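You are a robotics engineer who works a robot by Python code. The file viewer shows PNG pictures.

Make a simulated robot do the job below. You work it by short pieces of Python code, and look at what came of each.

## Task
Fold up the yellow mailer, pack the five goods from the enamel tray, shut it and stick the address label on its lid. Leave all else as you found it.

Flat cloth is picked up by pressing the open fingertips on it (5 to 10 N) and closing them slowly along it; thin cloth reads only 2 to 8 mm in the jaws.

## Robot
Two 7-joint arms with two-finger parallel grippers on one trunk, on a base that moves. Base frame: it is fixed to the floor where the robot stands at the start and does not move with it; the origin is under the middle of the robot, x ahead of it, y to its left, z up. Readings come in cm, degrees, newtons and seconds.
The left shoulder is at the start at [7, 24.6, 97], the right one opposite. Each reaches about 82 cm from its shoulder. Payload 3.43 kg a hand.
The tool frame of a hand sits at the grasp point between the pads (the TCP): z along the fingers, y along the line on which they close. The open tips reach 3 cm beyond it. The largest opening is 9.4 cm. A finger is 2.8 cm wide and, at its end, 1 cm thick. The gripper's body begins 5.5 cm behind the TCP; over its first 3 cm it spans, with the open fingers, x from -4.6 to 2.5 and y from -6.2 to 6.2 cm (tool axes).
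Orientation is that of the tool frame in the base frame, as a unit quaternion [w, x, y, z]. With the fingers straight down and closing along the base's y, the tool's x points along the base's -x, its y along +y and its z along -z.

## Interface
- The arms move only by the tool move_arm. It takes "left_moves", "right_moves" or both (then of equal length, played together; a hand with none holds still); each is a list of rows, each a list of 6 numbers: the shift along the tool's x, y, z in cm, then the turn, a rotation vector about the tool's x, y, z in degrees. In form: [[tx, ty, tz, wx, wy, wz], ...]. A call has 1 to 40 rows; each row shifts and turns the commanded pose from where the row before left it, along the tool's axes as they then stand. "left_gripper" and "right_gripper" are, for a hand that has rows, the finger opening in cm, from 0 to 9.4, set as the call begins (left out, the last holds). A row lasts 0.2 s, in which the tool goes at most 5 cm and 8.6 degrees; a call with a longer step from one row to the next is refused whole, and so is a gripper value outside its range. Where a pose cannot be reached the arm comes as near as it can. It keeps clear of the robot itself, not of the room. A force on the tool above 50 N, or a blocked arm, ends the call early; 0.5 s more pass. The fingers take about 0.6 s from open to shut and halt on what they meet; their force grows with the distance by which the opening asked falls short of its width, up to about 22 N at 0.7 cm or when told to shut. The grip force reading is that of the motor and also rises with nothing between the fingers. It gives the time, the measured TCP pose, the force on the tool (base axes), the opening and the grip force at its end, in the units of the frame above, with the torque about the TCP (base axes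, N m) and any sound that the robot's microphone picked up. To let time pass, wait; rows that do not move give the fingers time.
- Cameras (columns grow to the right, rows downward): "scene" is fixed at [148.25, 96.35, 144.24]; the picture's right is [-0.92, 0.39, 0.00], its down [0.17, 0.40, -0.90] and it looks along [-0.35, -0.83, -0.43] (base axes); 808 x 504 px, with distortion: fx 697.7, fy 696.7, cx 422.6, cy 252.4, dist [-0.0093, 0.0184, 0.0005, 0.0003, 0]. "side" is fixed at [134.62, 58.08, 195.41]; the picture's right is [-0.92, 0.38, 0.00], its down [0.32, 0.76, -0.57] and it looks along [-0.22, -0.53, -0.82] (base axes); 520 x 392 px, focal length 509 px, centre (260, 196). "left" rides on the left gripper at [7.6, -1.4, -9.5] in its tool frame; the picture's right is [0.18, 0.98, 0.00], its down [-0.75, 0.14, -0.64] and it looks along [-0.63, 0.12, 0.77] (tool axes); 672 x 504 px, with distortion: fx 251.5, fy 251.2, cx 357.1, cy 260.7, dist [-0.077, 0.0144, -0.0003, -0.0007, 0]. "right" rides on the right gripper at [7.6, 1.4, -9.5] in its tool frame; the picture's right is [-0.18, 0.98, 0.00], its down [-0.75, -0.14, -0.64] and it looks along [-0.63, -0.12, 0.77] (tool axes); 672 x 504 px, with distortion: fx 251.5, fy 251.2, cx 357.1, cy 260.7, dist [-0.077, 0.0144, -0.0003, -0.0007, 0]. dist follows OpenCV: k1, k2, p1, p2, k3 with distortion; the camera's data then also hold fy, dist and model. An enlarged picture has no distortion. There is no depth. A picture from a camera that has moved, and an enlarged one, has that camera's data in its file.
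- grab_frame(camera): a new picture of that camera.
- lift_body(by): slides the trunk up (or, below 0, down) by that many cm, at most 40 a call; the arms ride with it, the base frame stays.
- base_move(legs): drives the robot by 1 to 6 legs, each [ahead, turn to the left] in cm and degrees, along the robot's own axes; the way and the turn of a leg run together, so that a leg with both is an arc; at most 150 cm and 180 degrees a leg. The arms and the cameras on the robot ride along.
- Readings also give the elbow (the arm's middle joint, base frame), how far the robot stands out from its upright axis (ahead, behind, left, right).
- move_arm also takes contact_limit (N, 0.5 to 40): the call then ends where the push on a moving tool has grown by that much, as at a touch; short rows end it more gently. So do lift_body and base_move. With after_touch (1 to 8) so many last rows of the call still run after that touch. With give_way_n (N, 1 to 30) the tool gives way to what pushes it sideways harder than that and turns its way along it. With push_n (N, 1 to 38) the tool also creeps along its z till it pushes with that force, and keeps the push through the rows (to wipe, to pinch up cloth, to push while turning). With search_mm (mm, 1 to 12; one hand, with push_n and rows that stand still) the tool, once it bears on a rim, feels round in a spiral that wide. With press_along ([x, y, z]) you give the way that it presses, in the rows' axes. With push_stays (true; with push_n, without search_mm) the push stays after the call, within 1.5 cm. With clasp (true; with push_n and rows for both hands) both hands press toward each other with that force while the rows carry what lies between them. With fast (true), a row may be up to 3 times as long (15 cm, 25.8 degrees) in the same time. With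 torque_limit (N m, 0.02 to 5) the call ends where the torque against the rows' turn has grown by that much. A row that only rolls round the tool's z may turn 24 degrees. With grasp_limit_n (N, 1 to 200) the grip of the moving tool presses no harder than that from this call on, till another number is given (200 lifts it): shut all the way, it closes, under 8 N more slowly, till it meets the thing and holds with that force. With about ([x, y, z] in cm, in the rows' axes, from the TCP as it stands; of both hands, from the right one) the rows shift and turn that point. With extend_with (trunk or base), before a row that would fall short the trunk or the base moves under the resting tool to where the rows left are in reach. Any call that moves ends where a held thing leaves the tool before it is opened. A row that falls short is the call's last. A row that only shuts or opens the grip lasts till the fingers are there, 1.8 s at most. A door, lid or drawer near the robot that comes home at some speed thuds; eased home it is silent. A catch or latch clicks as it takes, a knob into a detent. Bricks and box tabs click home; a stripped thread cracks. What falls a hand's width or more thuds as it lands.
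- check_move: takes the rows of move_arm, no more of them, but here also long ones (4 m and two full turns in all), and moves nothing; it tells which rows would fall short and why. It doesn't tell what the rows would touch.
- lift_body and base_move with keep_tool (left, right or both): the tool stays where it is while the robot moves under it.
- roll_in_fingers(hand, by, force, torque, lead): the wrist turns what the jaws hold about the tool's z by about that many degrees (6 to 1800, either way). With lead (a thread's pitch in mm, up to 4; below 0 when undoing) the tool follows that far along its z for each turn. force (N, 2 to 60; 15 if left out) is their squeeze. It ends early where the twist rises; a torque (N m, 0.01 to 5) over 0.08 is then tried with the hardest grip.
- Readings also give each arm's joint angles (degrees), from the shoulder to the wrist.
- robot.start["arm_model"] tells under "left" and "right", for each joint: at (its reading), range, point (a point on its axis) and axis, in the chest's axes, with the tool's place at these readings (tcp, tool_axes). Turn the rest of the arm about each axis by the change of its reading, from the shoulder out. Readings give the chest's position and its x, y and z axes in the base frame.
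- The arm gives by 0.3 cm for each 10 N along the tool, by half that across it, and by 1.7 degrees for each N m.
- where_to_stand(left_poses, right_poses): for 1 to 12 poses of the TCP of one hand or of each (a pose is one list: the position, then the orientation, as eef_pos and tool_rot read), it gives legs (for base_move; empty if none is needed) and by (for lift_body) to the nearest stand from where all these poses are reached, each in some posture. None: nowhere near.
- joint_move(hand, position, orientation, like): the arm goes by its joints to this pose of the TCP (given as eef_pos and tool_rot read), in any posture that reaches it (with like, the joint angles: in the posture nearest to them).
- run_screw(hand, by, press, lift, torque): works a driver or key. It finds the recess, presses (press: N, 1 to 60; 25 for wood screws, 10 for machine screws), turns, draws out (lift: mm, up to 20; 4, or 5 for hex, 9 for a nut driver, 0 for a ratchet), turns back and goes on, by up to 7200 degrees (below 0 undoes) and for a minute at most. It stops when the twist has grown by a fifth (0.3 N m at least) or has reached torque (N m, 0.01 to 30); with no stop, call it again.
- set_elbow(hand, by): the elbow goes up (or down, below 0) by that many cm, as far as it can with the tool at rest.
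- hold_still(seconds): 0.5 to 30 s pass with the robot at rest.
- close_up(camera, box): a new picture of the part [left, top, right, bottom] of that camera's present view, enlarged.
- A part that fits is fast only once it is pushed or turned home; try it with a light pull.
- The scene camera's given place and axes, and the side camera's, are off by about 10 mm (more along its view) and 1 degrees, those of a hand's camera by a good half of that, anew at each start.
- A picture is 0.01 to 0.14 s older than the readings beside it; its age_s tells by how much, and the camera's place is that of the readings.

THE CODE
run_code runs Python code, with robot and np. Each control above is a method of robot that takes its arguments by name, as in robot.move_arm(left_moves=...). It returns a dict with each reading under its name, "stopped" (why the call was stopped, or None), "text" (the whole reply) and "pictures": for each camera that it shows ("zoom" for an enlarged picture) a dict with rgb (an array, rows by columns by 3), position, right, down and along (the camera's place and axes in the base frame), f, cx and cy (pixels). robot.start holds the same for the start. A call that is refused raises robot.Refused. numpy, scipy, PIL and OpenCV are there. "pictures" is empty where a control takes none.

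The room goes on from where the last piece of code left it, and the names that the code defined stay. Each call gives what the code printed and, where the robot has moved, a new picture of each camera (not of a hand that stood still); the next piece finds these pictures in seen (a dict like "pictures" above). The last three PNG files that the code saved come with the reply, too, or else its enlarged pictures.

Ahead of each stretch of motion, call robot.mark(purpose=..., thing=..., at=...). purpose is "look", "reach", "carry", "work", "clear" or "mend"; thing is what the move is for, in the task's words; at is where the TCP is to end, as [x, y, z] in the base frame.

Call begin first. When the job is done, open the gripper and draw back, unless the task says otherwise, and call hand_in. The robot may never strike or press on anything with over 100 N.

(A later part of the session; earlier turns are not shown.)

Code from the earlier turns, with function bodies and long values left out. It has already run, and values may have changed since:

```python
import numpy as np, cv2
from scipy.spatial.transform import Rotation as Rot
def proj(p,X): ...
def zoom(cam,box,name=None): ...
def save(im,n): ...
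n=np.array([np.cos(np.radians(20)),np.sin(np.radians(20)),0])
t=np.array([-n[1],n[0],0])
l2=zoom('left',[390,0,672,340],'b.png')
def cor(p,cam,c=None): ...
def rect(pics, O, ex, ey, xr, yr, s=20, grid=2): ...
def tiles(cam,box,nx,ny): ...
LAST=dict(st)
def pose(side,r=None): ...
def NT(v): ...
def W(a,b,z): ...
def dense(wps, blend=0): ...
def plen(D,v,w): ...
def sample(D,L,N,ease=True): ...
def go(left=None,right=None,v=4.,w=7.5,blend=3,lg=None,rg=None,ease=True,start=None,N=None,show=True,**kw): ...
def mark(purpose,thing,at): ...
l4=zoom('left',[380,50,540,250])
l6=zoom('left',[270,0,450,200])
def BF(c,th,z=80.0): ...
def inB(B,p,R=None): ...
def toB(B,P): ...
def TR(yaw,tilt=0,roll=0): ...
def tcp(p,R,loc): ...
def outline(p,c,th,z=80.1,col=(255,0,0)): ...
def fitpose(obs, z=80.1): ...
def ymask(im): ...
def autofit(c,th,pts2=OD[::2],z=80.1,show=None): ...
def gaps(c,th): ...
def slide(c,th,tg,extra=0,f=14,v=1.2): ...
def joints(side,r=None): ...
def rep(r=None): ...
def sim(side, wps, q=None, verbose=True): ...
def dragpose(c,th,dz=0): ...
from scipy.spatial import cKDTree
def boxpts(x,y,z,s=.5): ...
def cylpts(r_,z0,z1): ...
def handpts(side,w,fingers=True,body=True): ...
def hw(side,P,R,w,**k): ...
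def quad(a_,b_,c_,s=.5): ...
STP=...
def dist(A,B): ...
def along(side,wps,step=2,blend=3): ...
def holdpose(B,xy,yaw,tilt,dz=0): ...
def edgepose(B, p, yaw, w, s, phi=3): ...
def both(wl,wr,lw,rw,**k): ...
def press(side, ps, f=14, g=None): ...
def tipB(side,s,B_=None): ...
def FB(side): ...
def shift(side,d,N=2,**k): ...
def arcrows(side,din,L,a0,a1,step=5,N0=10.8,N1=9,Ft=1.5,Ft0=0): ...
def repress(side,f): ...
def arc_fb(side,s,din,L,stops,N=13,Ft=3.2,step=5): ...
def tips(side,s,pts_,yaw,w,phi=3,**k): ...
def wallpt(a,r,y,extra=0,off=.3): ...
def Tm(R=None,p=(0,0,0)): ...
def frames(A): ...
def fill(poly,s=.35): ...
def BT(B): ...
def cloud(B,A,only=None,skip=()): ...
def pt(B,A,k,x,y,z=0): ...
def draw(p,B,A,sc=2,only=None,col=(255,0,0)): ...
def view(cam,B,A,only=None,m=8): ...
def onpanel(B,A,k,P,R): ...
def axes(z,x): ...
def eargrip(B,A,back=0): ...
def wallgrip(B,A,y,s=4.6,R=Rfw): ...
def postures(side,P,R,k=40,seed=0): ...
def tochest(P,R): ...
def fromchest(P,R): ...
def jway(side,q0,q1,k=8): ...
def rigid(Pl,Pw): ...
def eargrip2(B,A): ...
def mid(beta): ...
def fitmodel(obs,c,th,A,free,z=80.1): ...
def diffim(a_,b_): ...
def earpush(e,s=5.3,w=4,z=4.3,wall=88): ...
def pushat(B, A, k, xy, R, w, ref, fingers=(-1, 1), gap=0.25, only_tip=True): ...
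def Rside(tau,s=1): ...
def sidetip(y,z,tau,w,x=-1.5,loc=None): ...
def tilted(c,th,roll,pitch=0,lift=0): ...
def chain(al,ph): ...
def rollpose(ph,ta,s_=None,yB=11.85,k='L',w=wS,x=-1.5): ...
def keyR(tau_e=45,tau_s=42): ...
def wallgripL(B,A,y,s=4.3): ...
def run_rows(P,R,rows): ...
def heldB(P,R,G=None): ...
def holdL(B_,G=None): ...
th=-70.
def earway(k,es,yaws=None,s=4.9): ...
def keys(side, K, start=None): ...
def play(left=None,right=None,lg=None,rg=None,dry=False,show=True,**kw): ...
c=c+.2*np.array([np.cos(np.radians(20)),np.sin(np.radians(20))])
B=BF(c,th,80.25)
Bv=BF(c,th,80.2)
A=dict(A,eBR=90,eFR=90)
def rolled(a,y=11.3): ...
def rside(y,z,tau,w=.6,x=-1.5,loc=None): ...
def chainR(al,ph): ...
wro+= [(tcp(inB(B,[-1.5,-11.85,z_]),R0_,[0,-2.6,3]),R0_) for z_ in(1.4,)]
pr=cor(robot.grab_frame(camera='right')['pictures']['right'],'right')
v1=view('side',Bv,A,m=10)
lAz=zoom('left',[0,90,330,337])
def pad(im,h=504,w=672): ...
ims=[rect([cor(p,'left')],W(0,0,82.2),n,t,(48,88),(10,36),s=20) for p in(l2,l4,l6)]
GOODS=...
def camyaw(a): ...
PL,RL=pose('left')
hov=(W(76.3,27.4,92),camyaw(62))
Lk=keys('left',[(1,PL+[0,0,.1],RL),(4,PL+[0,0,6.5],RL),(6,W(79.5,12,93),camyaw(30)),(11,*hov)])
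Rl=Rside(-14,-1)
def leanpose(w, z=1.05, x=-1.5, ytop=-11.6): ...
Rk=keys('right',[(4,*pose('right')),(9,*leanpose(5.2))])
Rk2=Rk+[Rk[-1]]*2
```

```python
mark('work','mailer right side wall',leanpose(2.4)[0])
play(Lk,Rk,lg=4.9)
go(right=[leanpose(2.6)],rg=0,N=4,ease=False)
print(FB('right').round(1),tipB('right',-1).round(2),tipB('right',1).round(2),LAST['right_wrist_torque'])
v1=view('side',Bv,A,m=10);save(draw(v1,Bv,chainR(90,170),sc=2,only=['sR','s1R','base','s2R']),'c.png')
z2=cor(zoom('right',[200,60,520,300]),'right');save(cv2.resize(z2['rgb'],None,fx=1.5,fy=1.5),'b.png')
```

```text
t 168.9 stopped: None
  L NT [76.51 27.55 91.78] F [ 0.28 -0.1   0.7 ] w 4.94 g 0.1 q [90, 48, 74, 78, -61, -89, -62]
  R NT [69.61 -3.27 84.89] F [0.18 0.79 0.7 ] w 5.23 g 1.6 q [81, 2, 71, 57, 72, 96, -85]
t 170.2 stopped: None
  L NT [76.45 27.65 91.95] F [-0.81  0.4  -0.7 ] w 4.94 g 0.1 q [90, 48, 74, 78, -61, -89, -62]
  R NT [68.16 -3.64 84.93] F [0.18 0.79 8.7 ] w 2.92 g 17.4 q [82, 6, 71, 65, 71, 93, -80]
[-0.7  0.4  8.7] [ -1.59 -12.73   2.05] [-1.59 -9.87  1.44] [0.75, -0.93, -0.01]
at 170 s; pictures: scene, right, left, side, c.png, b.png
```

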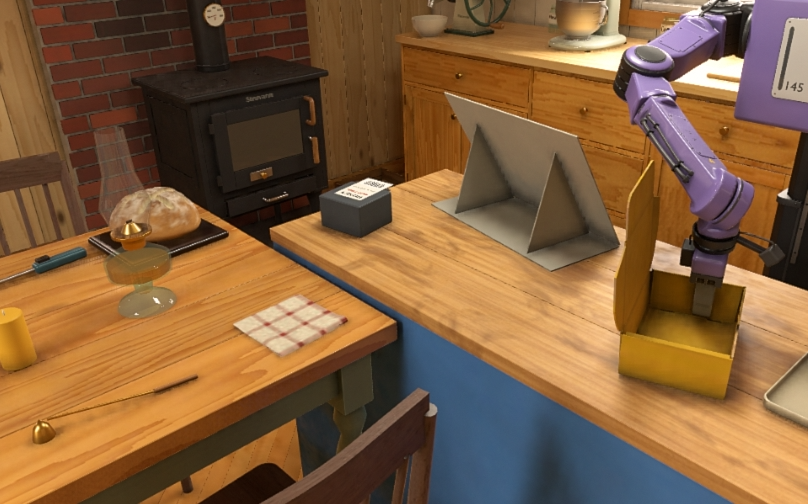

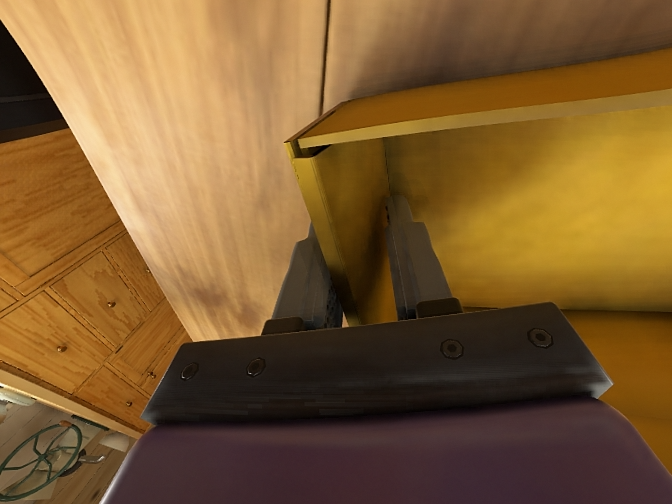

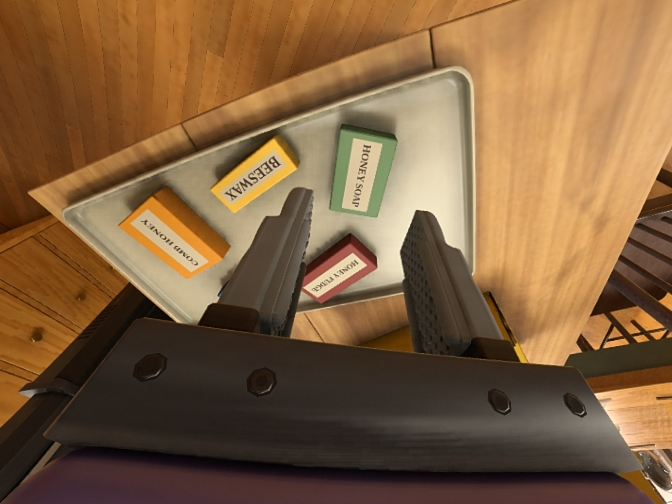

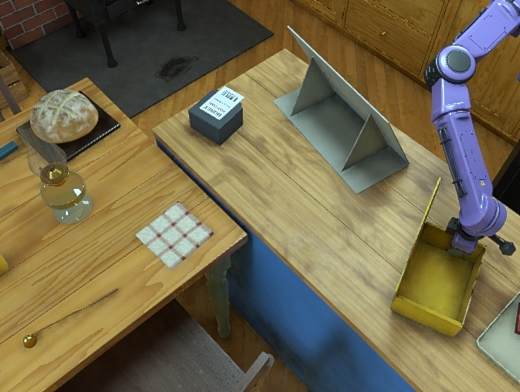

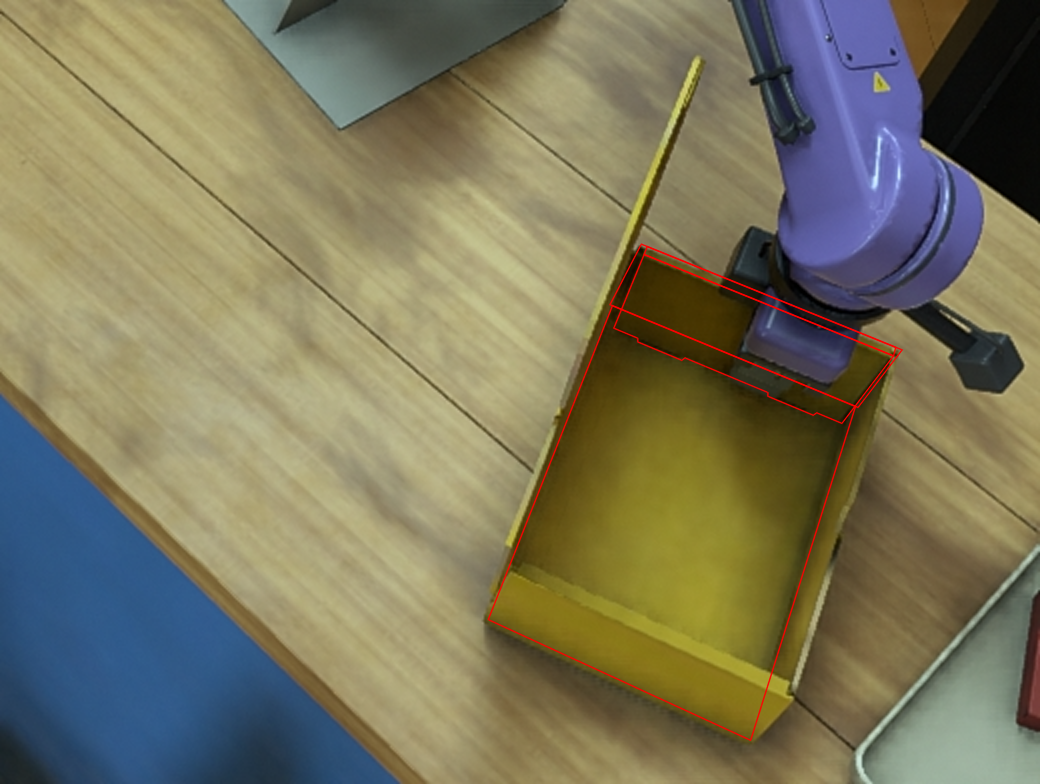

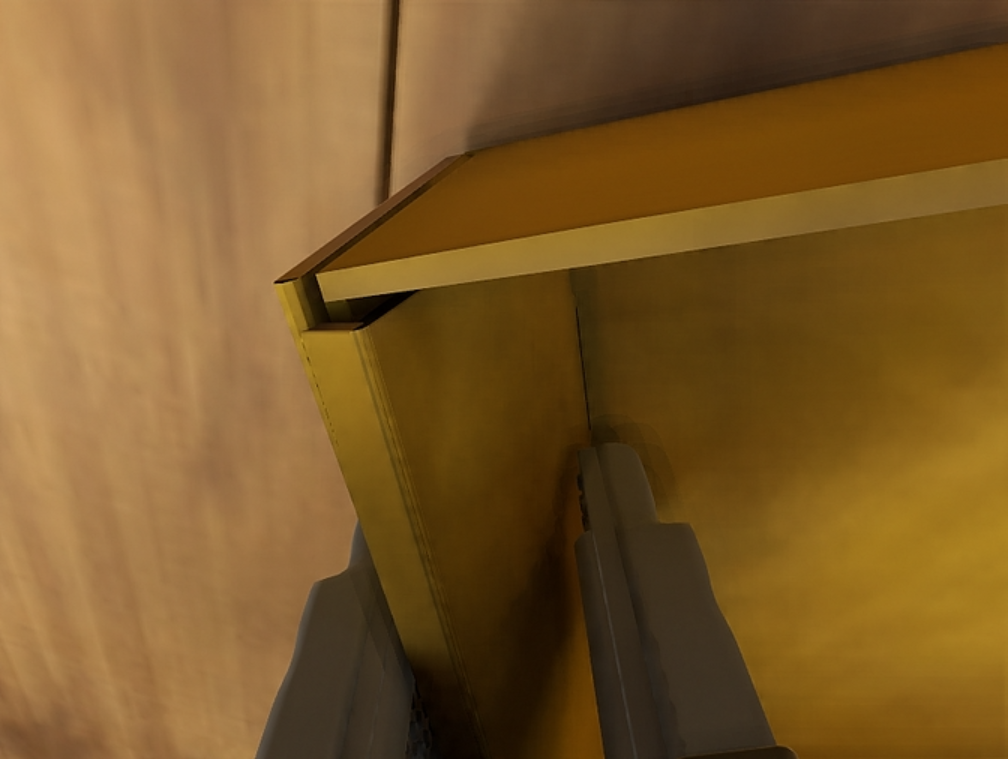

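```python
r=shift('right',[0,0,-1.3],N=4)
print(FB('right').round(1),tipB('right',-1).round(2),tipB('right',1).round(2),LAST['right_wrist_torque'])
z2=cor(zoom('right',[200,60,520,300]),'right');save(cv2.resize(z2['rgb'],None,fx=1.5,fy=1.5),'b.png')
```

```text
t 171.8 stopped: None
  L NT [76.1  27.34 92.1 ] F [0.37 0.72 0.1 ] w 4.94 g 0.1 q [90, 48, 74, 78, -61, -88, -62]
  R NT [68.11 -3.7  84.67] F [-1.02 -4.84 33.4 ] w 2.12 g 21.0 q [81, 6, 71, 65, 71, 93, -80]
  ! heard: click, click
[ 4.2 -2.6 33.4] [ -1.57 -12.39   1.7 ] [ -1.56 -10.32   1.27] [0.54, -0.93, 0.0]
at 172 s; pictures: scene, right, side, b.png
```

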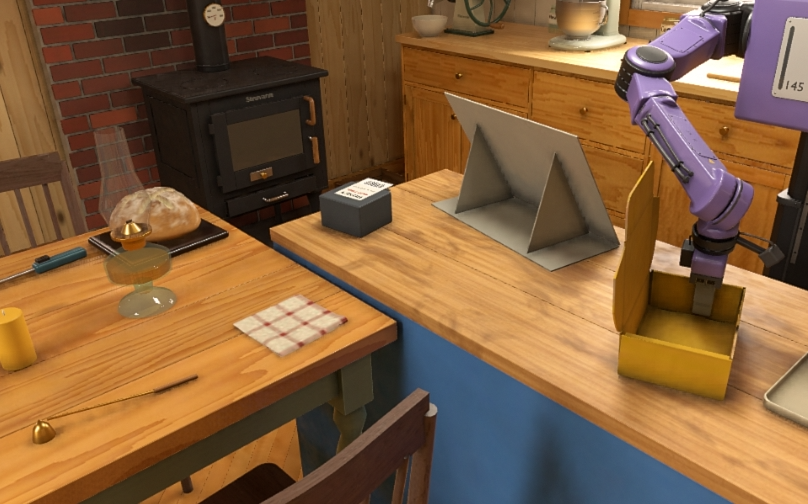

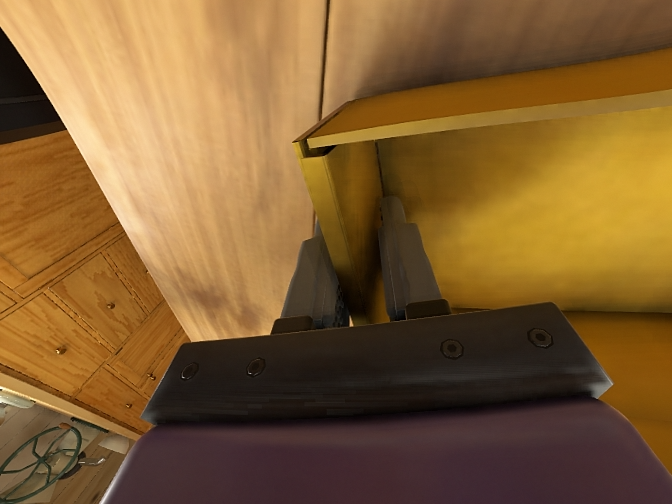

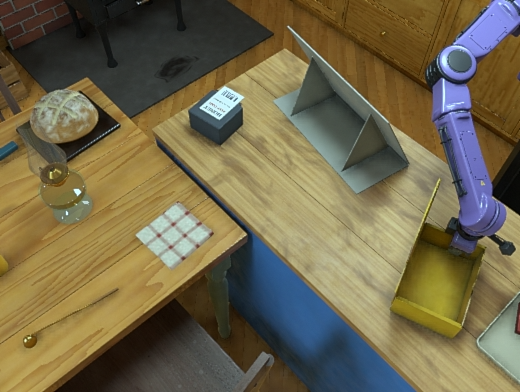

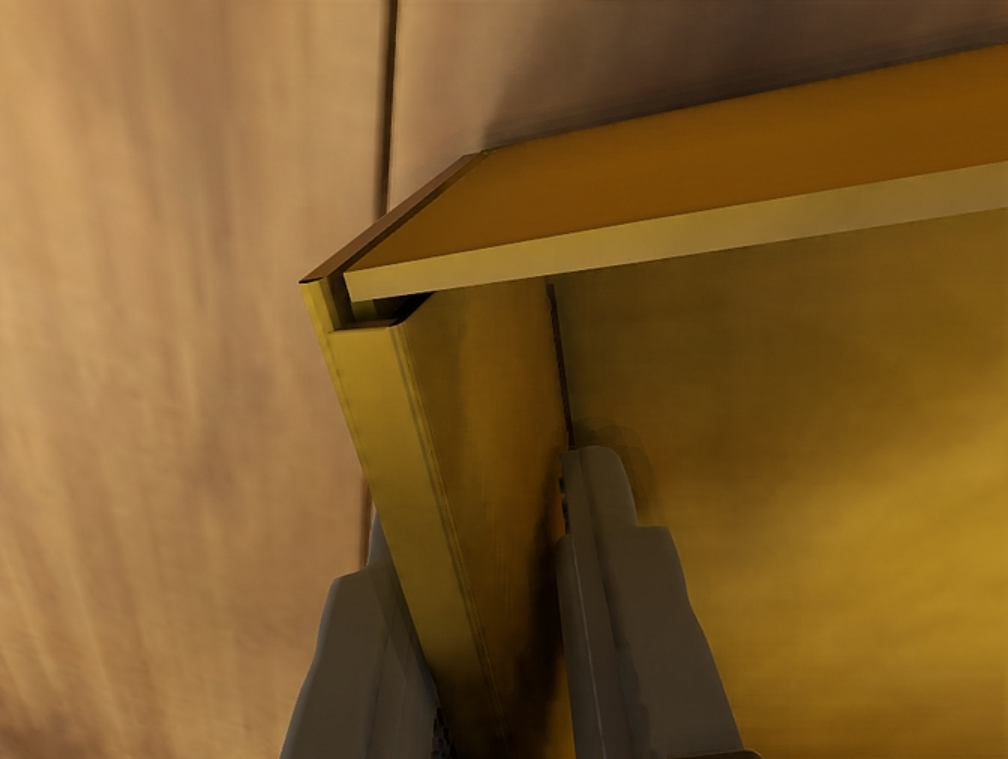

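```python
A=dict(A,sR=90,s1R=90,s2R=90)
P,R=pose('right');print('lean',np.degrees(Rot.from_matrix(Rside(0,-1).T@R).as_rotvec()))
cmd=(P+[0,0,-1.15],Rl)
R0_=Rside(0,-1);Pup=inB(B,[-1.55,-10.95,4.4])
go(right=[(Pup,R0_)],start={'right':cmd},N=4,ease=False)
print(FB('right').round(1),toB(B,pose('right')[0]).round(2),LAST['right_wrist_torque'],np.degrees(Rot.from_matrix(R0_.T@pose('right')[1]).as_rotvec()))
pr=cor(robot.grab_frame(camera='right')['pictures']['right'],'right')
save(draw(pr,Bv,A,sc=2),'b.png')
v1=view('side',Bv,A,m=10);save(draw(v1,Bv,A,sc=2),'c.png')
```

```text
lean [11.75  0.22  0.19]
t 173.3 stopped: None
  L NT [76.57 27.5  91.93] F [-0.01 -0.32 -0.3 ] w 4.94 g 0.1 q [90, 48, 74, 78, -61, -89, -62]
  R NT [67.82 -3.77 84.62] F [ 0.24 -0.51  3.6 ] w 1.34 g 18.5 q [82, 13, 72, 80, 62, 82, -64]
[0.6 0.  3.6] [ -1.58 -11.04   4.37] [-0.26, -0.37, 0.02] [0.   0.   0.16]
at 173 s; pictures: scene, right, side, b.png, c.png
```

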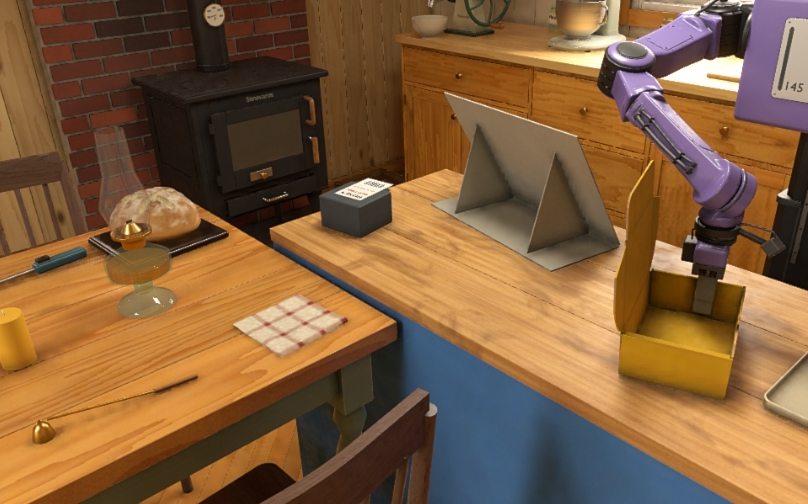

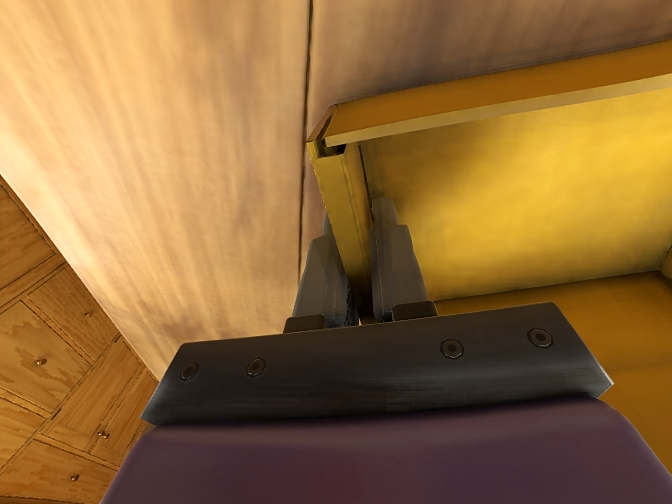

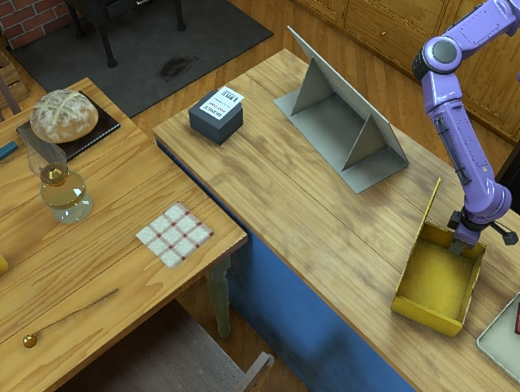

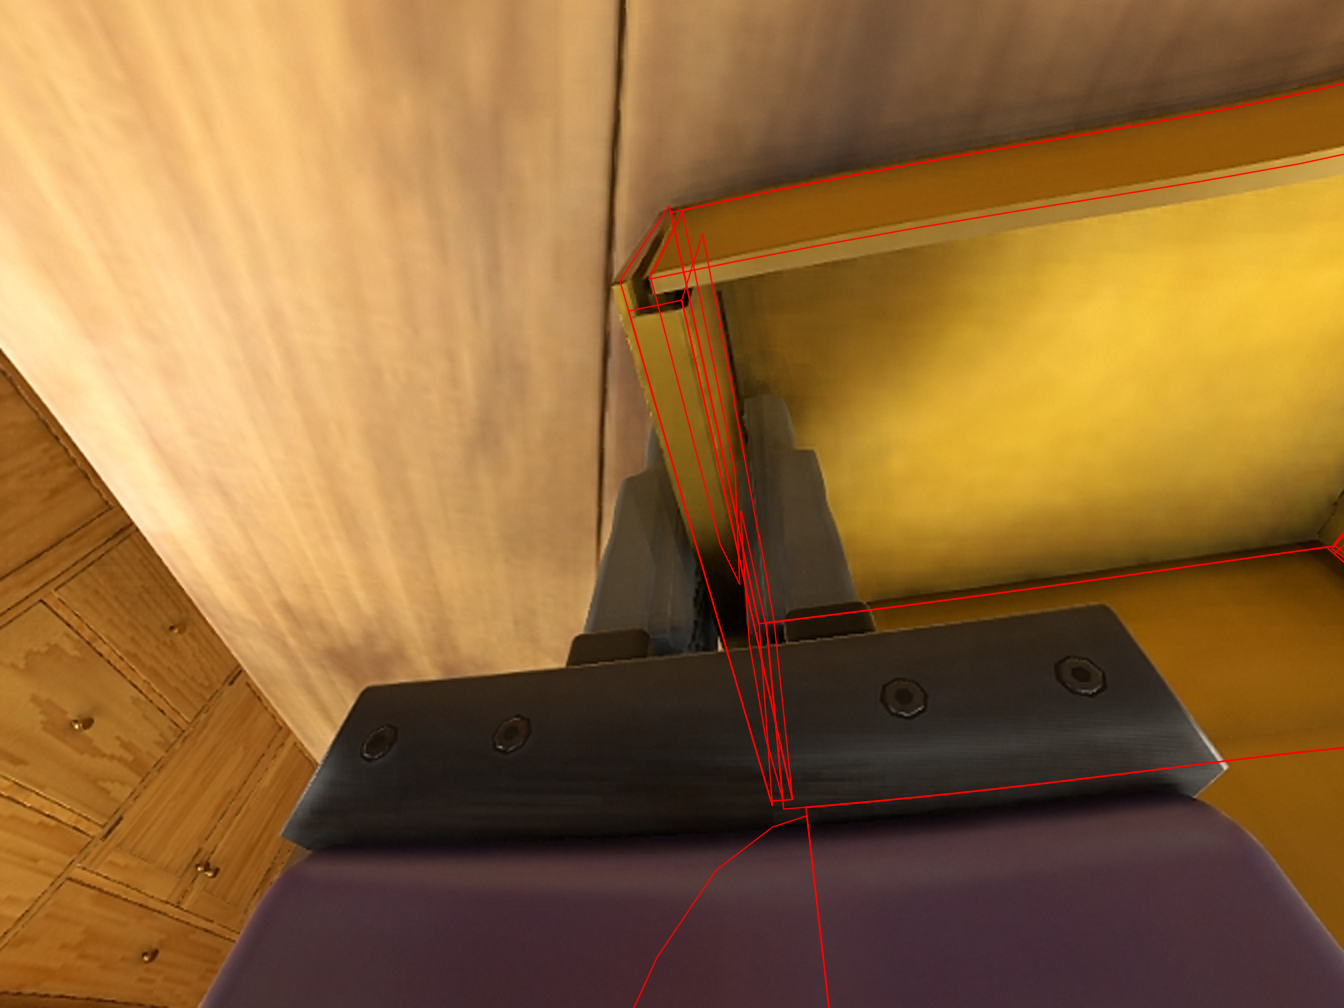

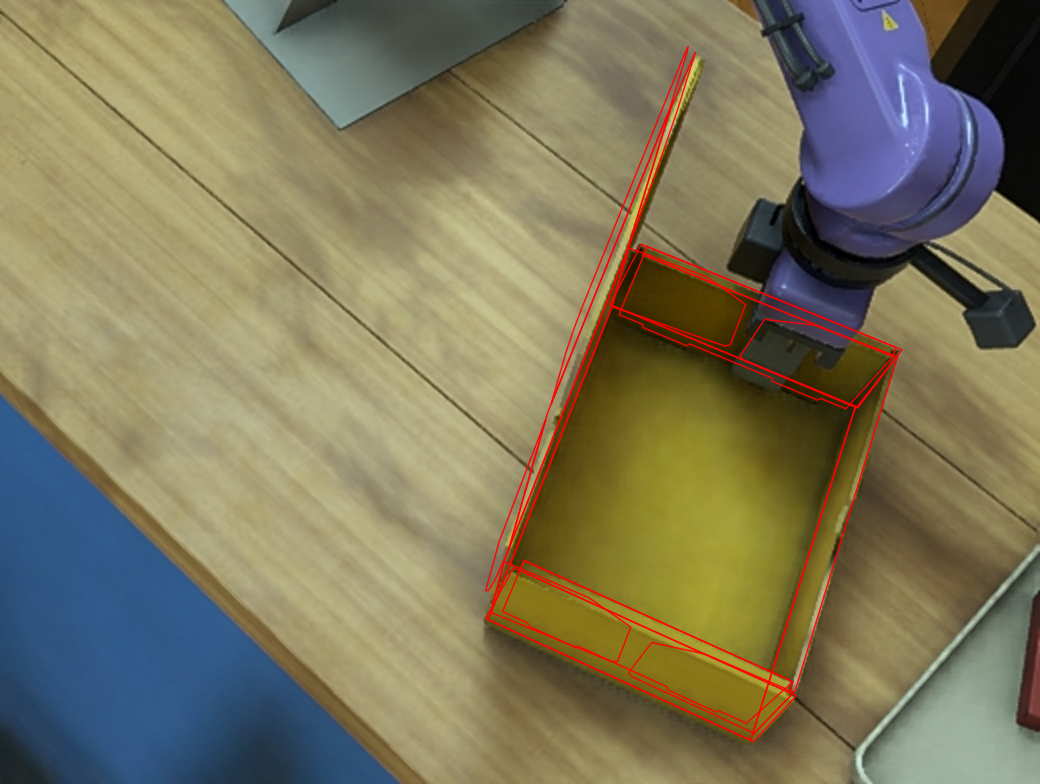

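```python
A=dict(A,back=85.5,lid=.5)
P,R=pose('right');GR=(R.T@(B[0]-P),R.T@B[1])
cF=np.array([68.5,-1.5]);viaR=[(c,th,.7),((76,-3),-52,.8),((72,-3),-25,.8),(cF,0,.7),(cF,0,.1)]
wc=[holdL(BF(c_,t_,80.25+z_),GR) for c_,t_,z_ in viaR]
_=sim('right',wc)
HL=cKDTree(hw('left',*pose('left'),4.9));o=[]
for p,r_ in along('right',wc,2,2):
    cl=cloud(heldB(p,r_,GR),A);cn=np.array([NT(x) for x in cl[::7]]);o.append([round(float(v),1) for v in(dist(cl,HL),dist(cl,STP),cn[cn[:,2]<85][:,1].max())])
print(np.array(o).min(0),np.array(o).max(0))
if np.array(o)[:,0].min()>2 and np.array(o)[:,2].max()<12.5:
    mark('carry','mailer',wc[-1][0]);go(right=wc,v=3,w=6.5,blend=1.5)
    Bh=heldB(*pose('right'),GR);print(NT(Bh[0]),np.degrees(Rot.from_matrix(BF(cF,0)[1].T@Bh[1]).as_rotvec()))
    c=NT(Bh[0])[:2];th=float(np.degrees(np.arctan2(Bh[1][1,0],Bh[1][0,0]))-20);B=BF(c,th,80.25);Bv=BF(c,th,80.2)
    v1=view('side',Bv,A,m=10);save(draw(v1,Bv,A,sc=2),'c.png')
    v1=view('scene',Bv,A,m=10);save(draw(v1,Bv,A,sc=1.5),'b.png')
```

```text
sim r [83, 13, 72, 81, 62, 82, -64] err 0.0 elbow [ 54. -32. 116.] wrist [ 68.  -4. 104.]
  sim r [86, 23, 69, 91, 63, 80, -80] err 0.0 elbow [ 53. -36. 118.] wrist [ 66.  -9. 104.]
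  sim r [89, 28, 65, 96, 65, 76, -108] err 0.0 elbow [ 52. -39. 119.] wrist [ 66. -12. 104.]
  sim r [91, 27, 63, 94, 68, 74, -134] err 0.0 elbow [ 52. -39. 120.] wrist [ 67. -13. 104.]
  sim r [90, 27, 62, 93, 68, 74, -134] err 0.0 elbow [ 52. -39. 119.] wrist [ 67. -13. 104.]
[ 7.9 11.   9.8] [16.1 16.7 10.8]
t 176.6 stopped: None
  L NT [76.57 27.49 91.89] F [0.34 0.94 0.3 ] w 4.94 g 0.0 q [90, 48, 74, 78, -61, -88, -62]
  R NT [ 66.94 -12.59  84.54] F [ 0.3  -0.64  1.7 ] w 1.34 g 18.2 q [90, 27, 62, 93, 68, 73, -134]
[68.56 -1.56 80.17] [ 0.02  0.11 -0.26]
at 177 s; pictures: scene, right, side, c.png, b.png
```

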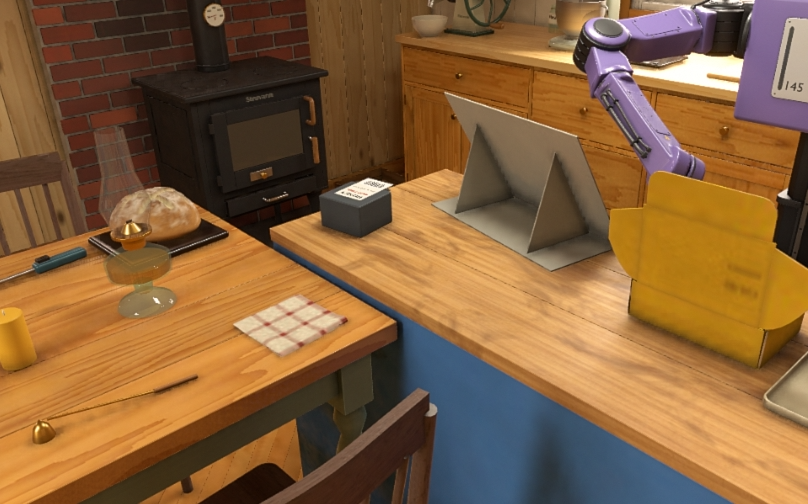

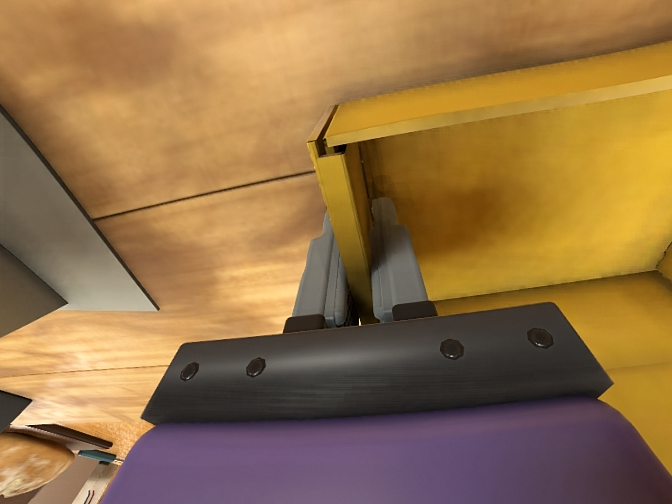

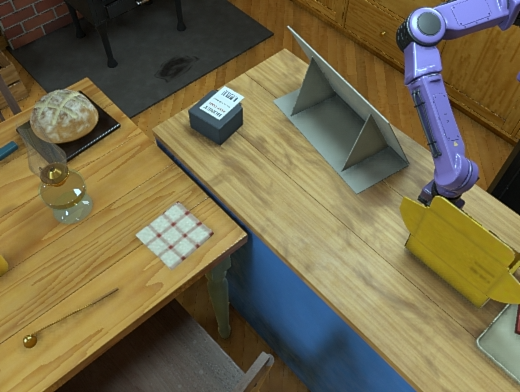

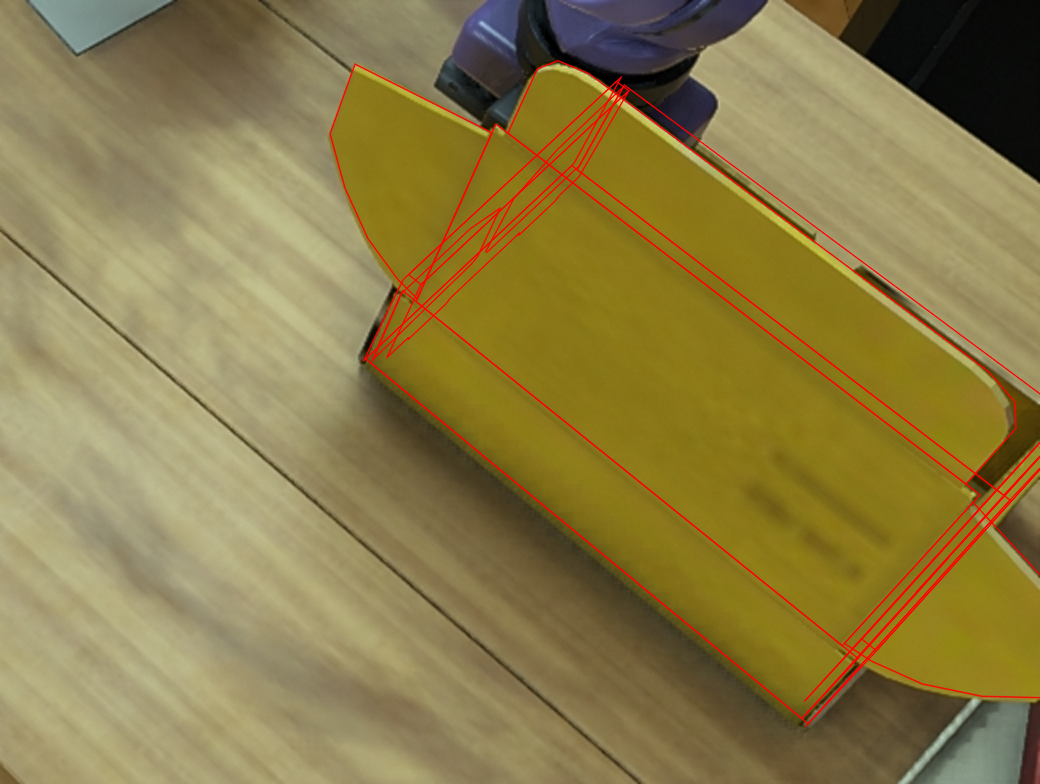

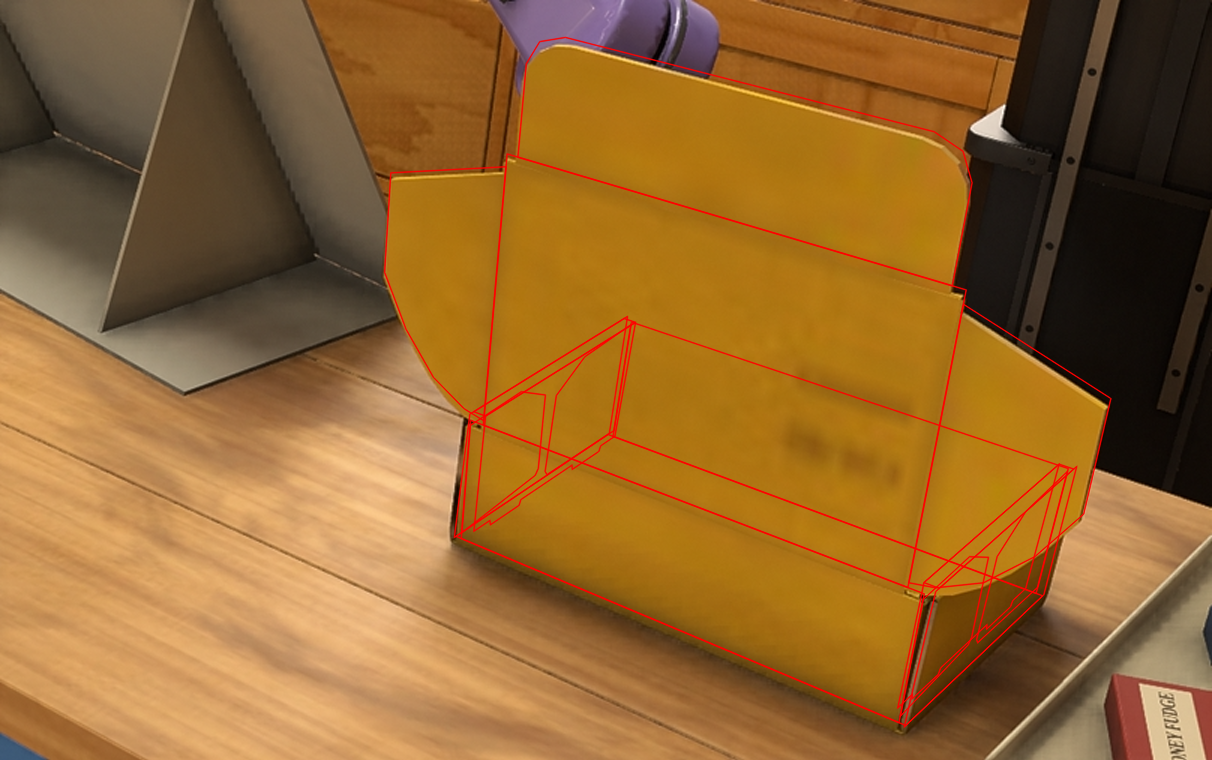

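```python
lT=tiles('left',[60,40,490,330],2,1)
def gcorn(g,z=None):
    a=np.radians(g['a']);u=np.array([np.cos(a),np.sin(a)]);v=np.array([-u[1],u[0]]);cc=np.array(g['c'])
    return np.array([W(*(cc+u*sx*g['L']/2+v*sy*g['Wd']/2),g['z'] if z is None else z) for sx,sy in((1,1),(1,-1),(-1,-1),(-1,1))])
def drawg(p,gs,sc=1.5,z0=80.3):
    im=cv2.resize(p['rgb'],None,fx=sc,fy=sc,interpolation=cv2.INTER_CUBIC)
    for g in gs:
        T_=gcorn(g);B_=gcorn(g,z0)
        for a_,b_,col in [(T_[i],T_[i-1],(255,0,0)) for i in range(4)]+[(T_[i],B_[i],(0,255,255)) for i in range(4)]:
            q=np.linspace(a_,b_,6)
            if ((q-p['position'])@p['along']).min()<2:continue
            uv=(proj(p,q)+.5)*sc-.5;cv2.polylines(im,[np.round(uv*16).astype(np.int32)],False,col,1,cv2.LINE_AA,4)
    return im
for i,p in enumerate(lT): save(drawg(p,GOODS.values(),2),'ab'[i]+'.png')
save(np.hstack([rect(lT,W(0,0,z_),n,t,(48,88),(10,36),s=20) for z_ in(80.3,81.6,82.2)]),'c.png')
```

```text
at 177 s; pictures: a.png, b.png, c.png
```

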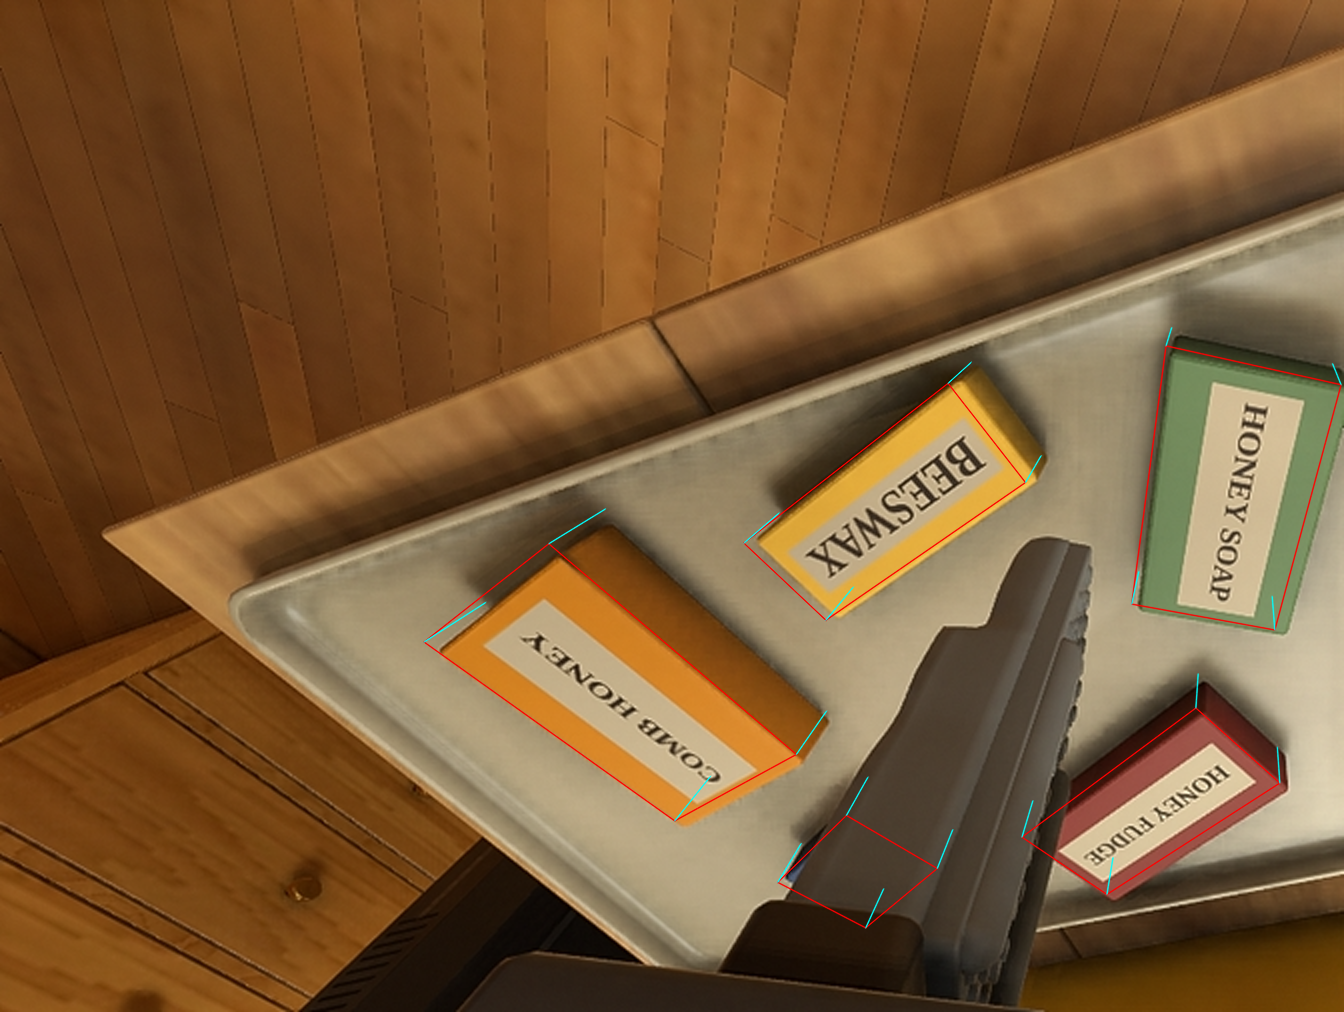

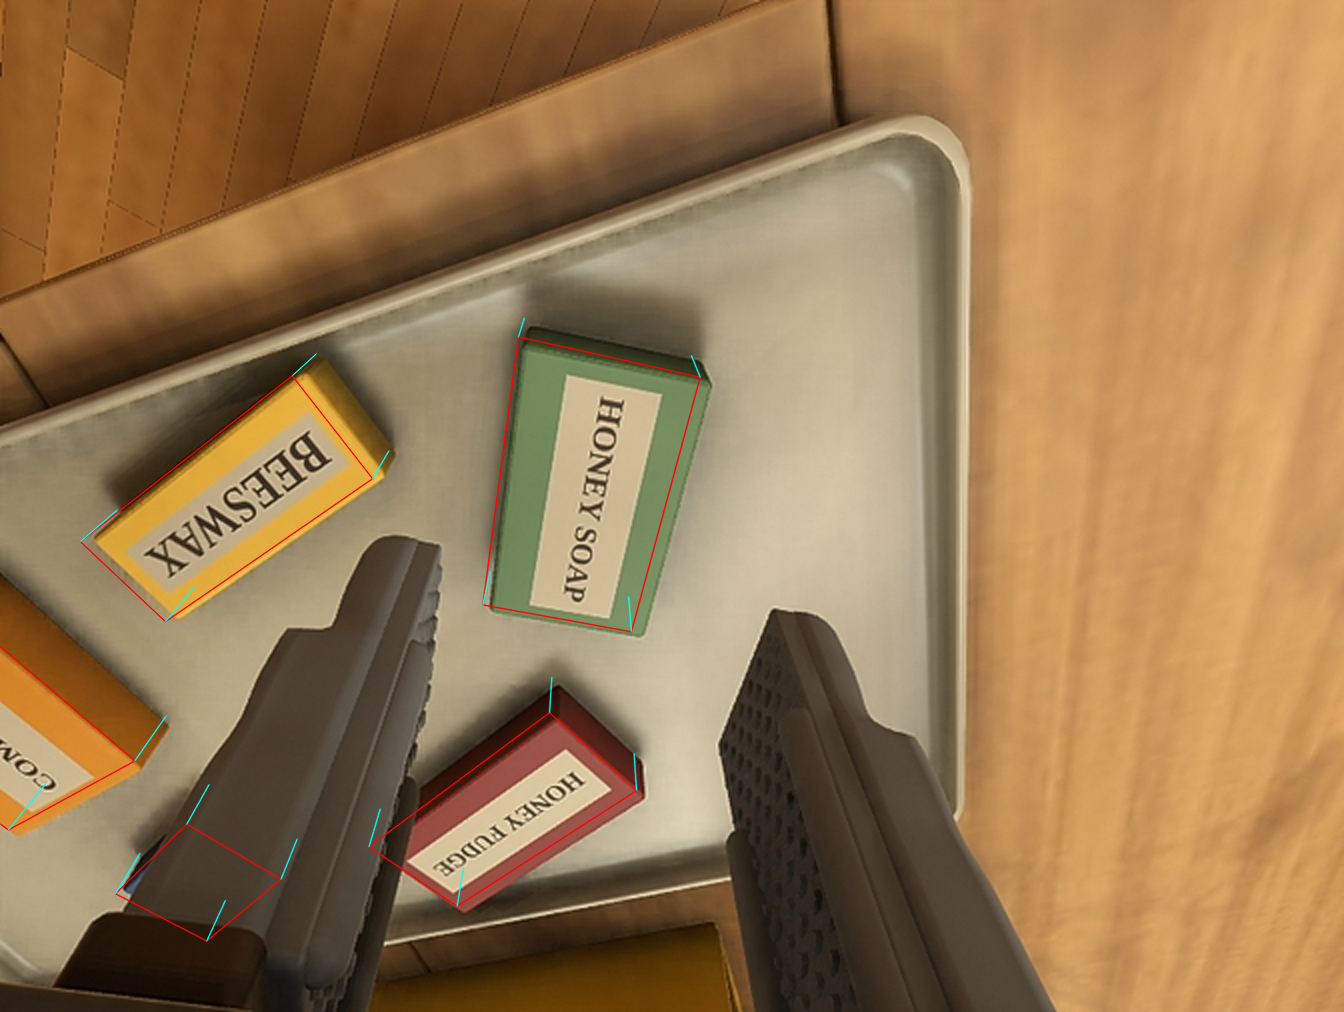

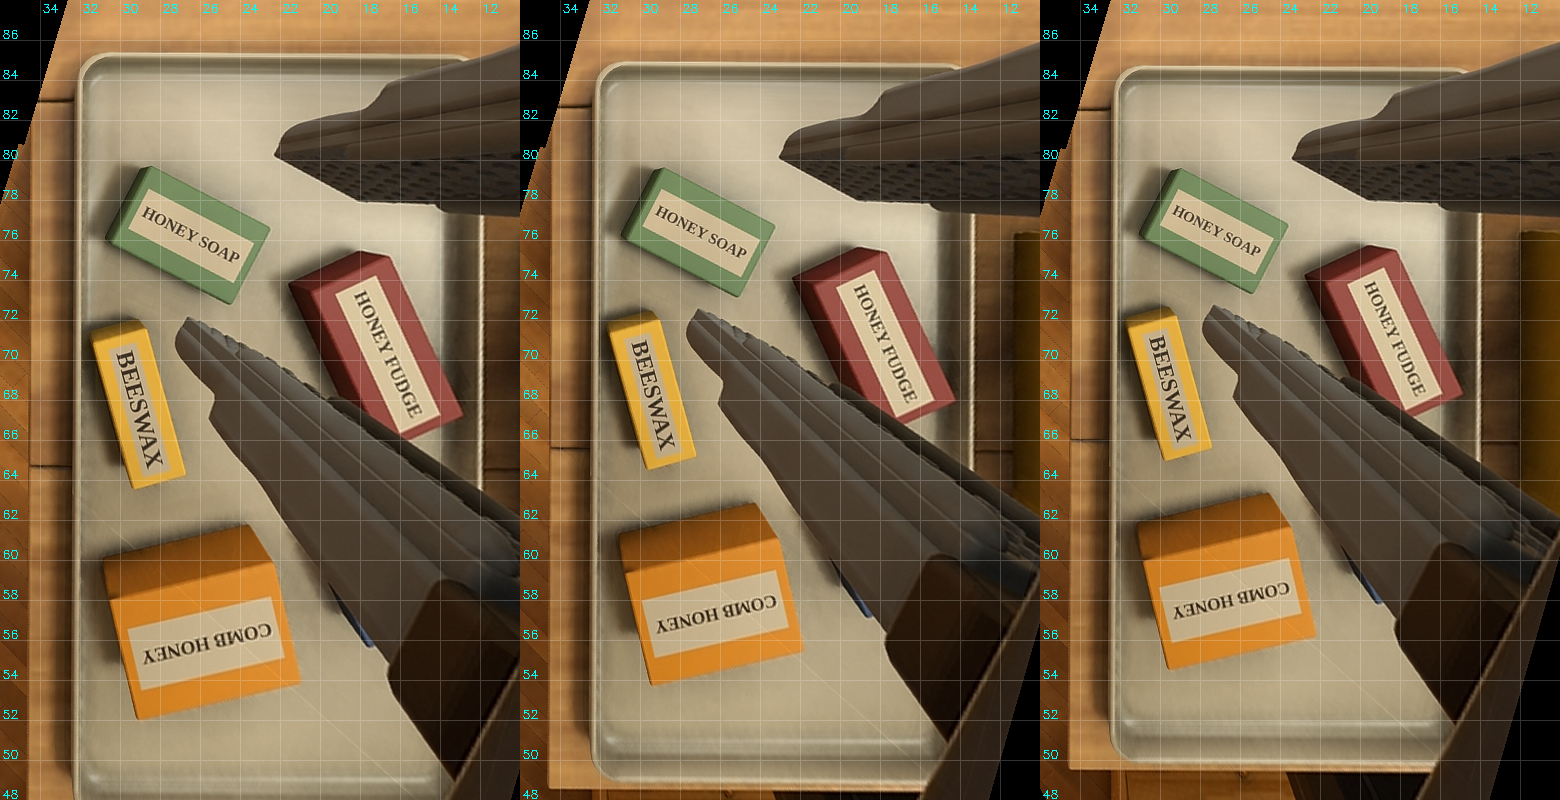

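```python
for k,v in dict(soap=(76.4,27.25),wax=(68.4,29.4),comb=(58.4,26.8),fudge=(71.0,18.4),balm=(60.35,18.5)).items():GOODS[k]['c']=v
A=dict(A,front=91)
SLOT={'soap':((-3.2,5.2),90,62),'comb':((2.8,.1),180,102.7),'wax':((2.8,6.3),180,195),'fudge':((1.0,-6.3),180,205),'balm':((-3.7,-1.5),180,206.6)}
ZG=83.85;ZC=92.4
def pickpose(k,z=ZG): return W(*GOODS[k]['c'],z),camyaw(SLOT[k][2])
def slotpose(k,z=ZG): return inB(B,[*SLOT[k][0],z-80.25]),camyaw(SLOT[k][1]+th)
def slerp(R1,R2,u): return R1@Rot.from_rotvec(u*Rot.from_matrix(R1.T@R2).as_rotvec()).as_matrix()
def itempts(k): g=GOODS[k];return boxpts((-g['L']/2,g['L']/2),(-g['Wd']/2,g['Wd']/2),(ZG-g['z'],ZG-80.3),.5)
def carryway(k):
    (P0,R0),(P1,R1)=pickpose(k),slotpose(k);m=W(min(NT(P0)[0],69.5),16,ZC+.3)
    top0=P0+[0,0,5.5]
    w=[(P0+[0,0,3],R0)]
    if NT(P0)[1]>22: w+=[(np.r_[(P0*.8+m*.2)[:2],90.5],slerp(R0,R1,.15)),(m,slerp(R0,R1,.55))]
    else: w+=[(np.r_[(P0*.9+P1*.1)[:2],ZC+.3],slerp(R0,R1,.15))]
    return w+[(np.r_[P1[:2],ZC+.3],R1),(P1+[0,0,4],R1),(P1,R1)]
def backway(k0,k1):
    (P0,R0),(P1,R1)=slotpose(k0),pickpose(k1);m=W(min(NT(P1)[0],69.5),16,92)
    w=[(P0+[0,0,4],R0),(np.r_[P0[:2],92.3],R0)]
    if NT(P1)[1]>22: w+=[(m,slerp(R0,R1,.7)),(P1+[0,0,5.5],R1)]
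    else: w+=[(np.r_[P1[:2],92],R1)]
    return w+[(P1+[0,0,3],R1),(P1,R1)]
def pathof(start,wps,step=1.5,blend=3):
    D=dense([start]+[(np.array(p,float),r_) for p,r_ in wps],blend);L=plen(D,step,step*3);return sample(D,L,max(2,int(L[-1])+1),False)
ORDER=['soap','comb','wax','fudge','balm']
clB=cKDTree(cloud(B,A,skip=['base']));q=None
for i,k in enumerate(ORDER):
    g=GOODS[k];w=carryway(k);pp=pathof(pickpose(k),w)
    print(k,'hand',round(min(dist(hw('left',p,r_,g['Wd']+.7),clB) for p,r_ in pp),1),'item',round(min(dist(itempts(k)@r_.T+p,clB) for p,r_ in pp),1))
    qq=sim('left',[pickpose(k)]+w,q,False);q=qq[-1];print('   ',qq[0].round(),q.round())
    if i<4:
        pp=pathof(slotpose(k),backway(k,ORDER[i+1]));print('   back',round(min(dist(hw('left',p,r_,max(g['Wd']+.7,GOODS[ORDER[i+1]]['Wd']+1.2)),clB) for p,r_ in pp),1))
def flapgrip(k,e,back=0,A_=None,tilt=45,depth=3.7):
    s=1 if k=='dL' else -1;A_=dict(A if A_ is None else A_,**{k:e});ta=np.radians(tilt)
    z=np.array([-np.cos(ta),-s*np.sin(ta),0]);R=axes(z,[np.sin(ta),-s*np.cos(ta),0])
    return onpanel(B,A_,k,np.array([11.8,s*6,-.11])+z*(depth-3-back),R)
preR=flapgrip('dR',0,back=4.6);print(toB(B,preR[0]))
P,R=pose('right')
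wr=[(P+[0,0,6.5],R),(inB(B,[0,-14,17]),slerp(R,preR[1],.35)),(inB(B,[4.5,-18.5,22]),slerp(R,preR[1],.8)),preR]
pp=along('right',wr);print('R box',round(min(dist(hw('right',p,r_,3),clB) for p,r_ in pp),1),'stand',round(min(dist(hw('right',p,r_,3),STP) for p,r_ in pp),1))
qq=sim('right',wr+[flapgrip('dR',e) for e in(0,45,90,135)])
```

```text
soap hand 0.3 item 1.7
    [ 81.  44.  73.  71. -67. -78. -67.] [ 86.  25.  65.  94. -74. -76.   2.]
   back 0.0
comb hand 0.8 item 1.0
    [ 92.  70.  56. 117. -85. -72.  -6.] [ 87.   9.  63.  71. -63. -74.  82.]
   back 0.9
wax hand 0.8 item 1.3
    [ 95.  56.  54.  94. -70. -68.  70.] [ 89.  19.  61.  79. -65. -72.  79.]
   back 0.2
fudge hand 0.4 item 1.8
    [ 94.  38.  55.  88. -67. -68.  91.] [ 86.  -1.  63.  65. -61. -75.  86.]
   back 0.4
balm hand 2.2 item 1.3
    [103.  48.  44. 114. -81. -62. 109.] [ 92.  10.  58.  86. -66. -68.  93.]
[  9.07 -19.06  21.49]
R box 0.7 stand 3.6
  sim r [97, 29, 64, 98, 71, 80, -136] err 0.0 elbow [ 52. -40. 123.] wrist [ 67. -13. 110.]
  sim r [97, 40, 73, 93, 87, 86, -127] err 0.0 elbow [ 49. -44. 123.] wrist [ 72. -20. 115.]
  sim r [92, 49, 82, 84, 104, 86, -106] err 0.0 elbow [ 47. -48. 121.] wrist [ 76. -31. 117.]
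  sim r [87, 46, 85, 73, 111, 81, -96] err 0.0 elbow [ 48. -47. 119.] wrist [ 78. -34. 115.]
  sim r [84, 43, 85, 74, 112, 75, -93] err 0.0 elbow [ 49. -45. 118.] wrist [ 78. -31. 112.]
  sim r [94, 56, 72, 111, 68, 40, 7] err 0.0 elbow [ 44. -50. 121.] wrist [ 65. -25. 113.]
  sim r [96, 37, 72, 116, 20, 85, 68] err 0.0 elbow [ 50. -43. 122.] wrist [ 59. -12. 113.]
  sim r [97, 7, 70, 86, 24, 120, 83] err 0.0 elbow [ 54. -29. 123.] wrist [ 65.   1. 113.]
at 177 s; pictures: none, as the robot has not moved
```

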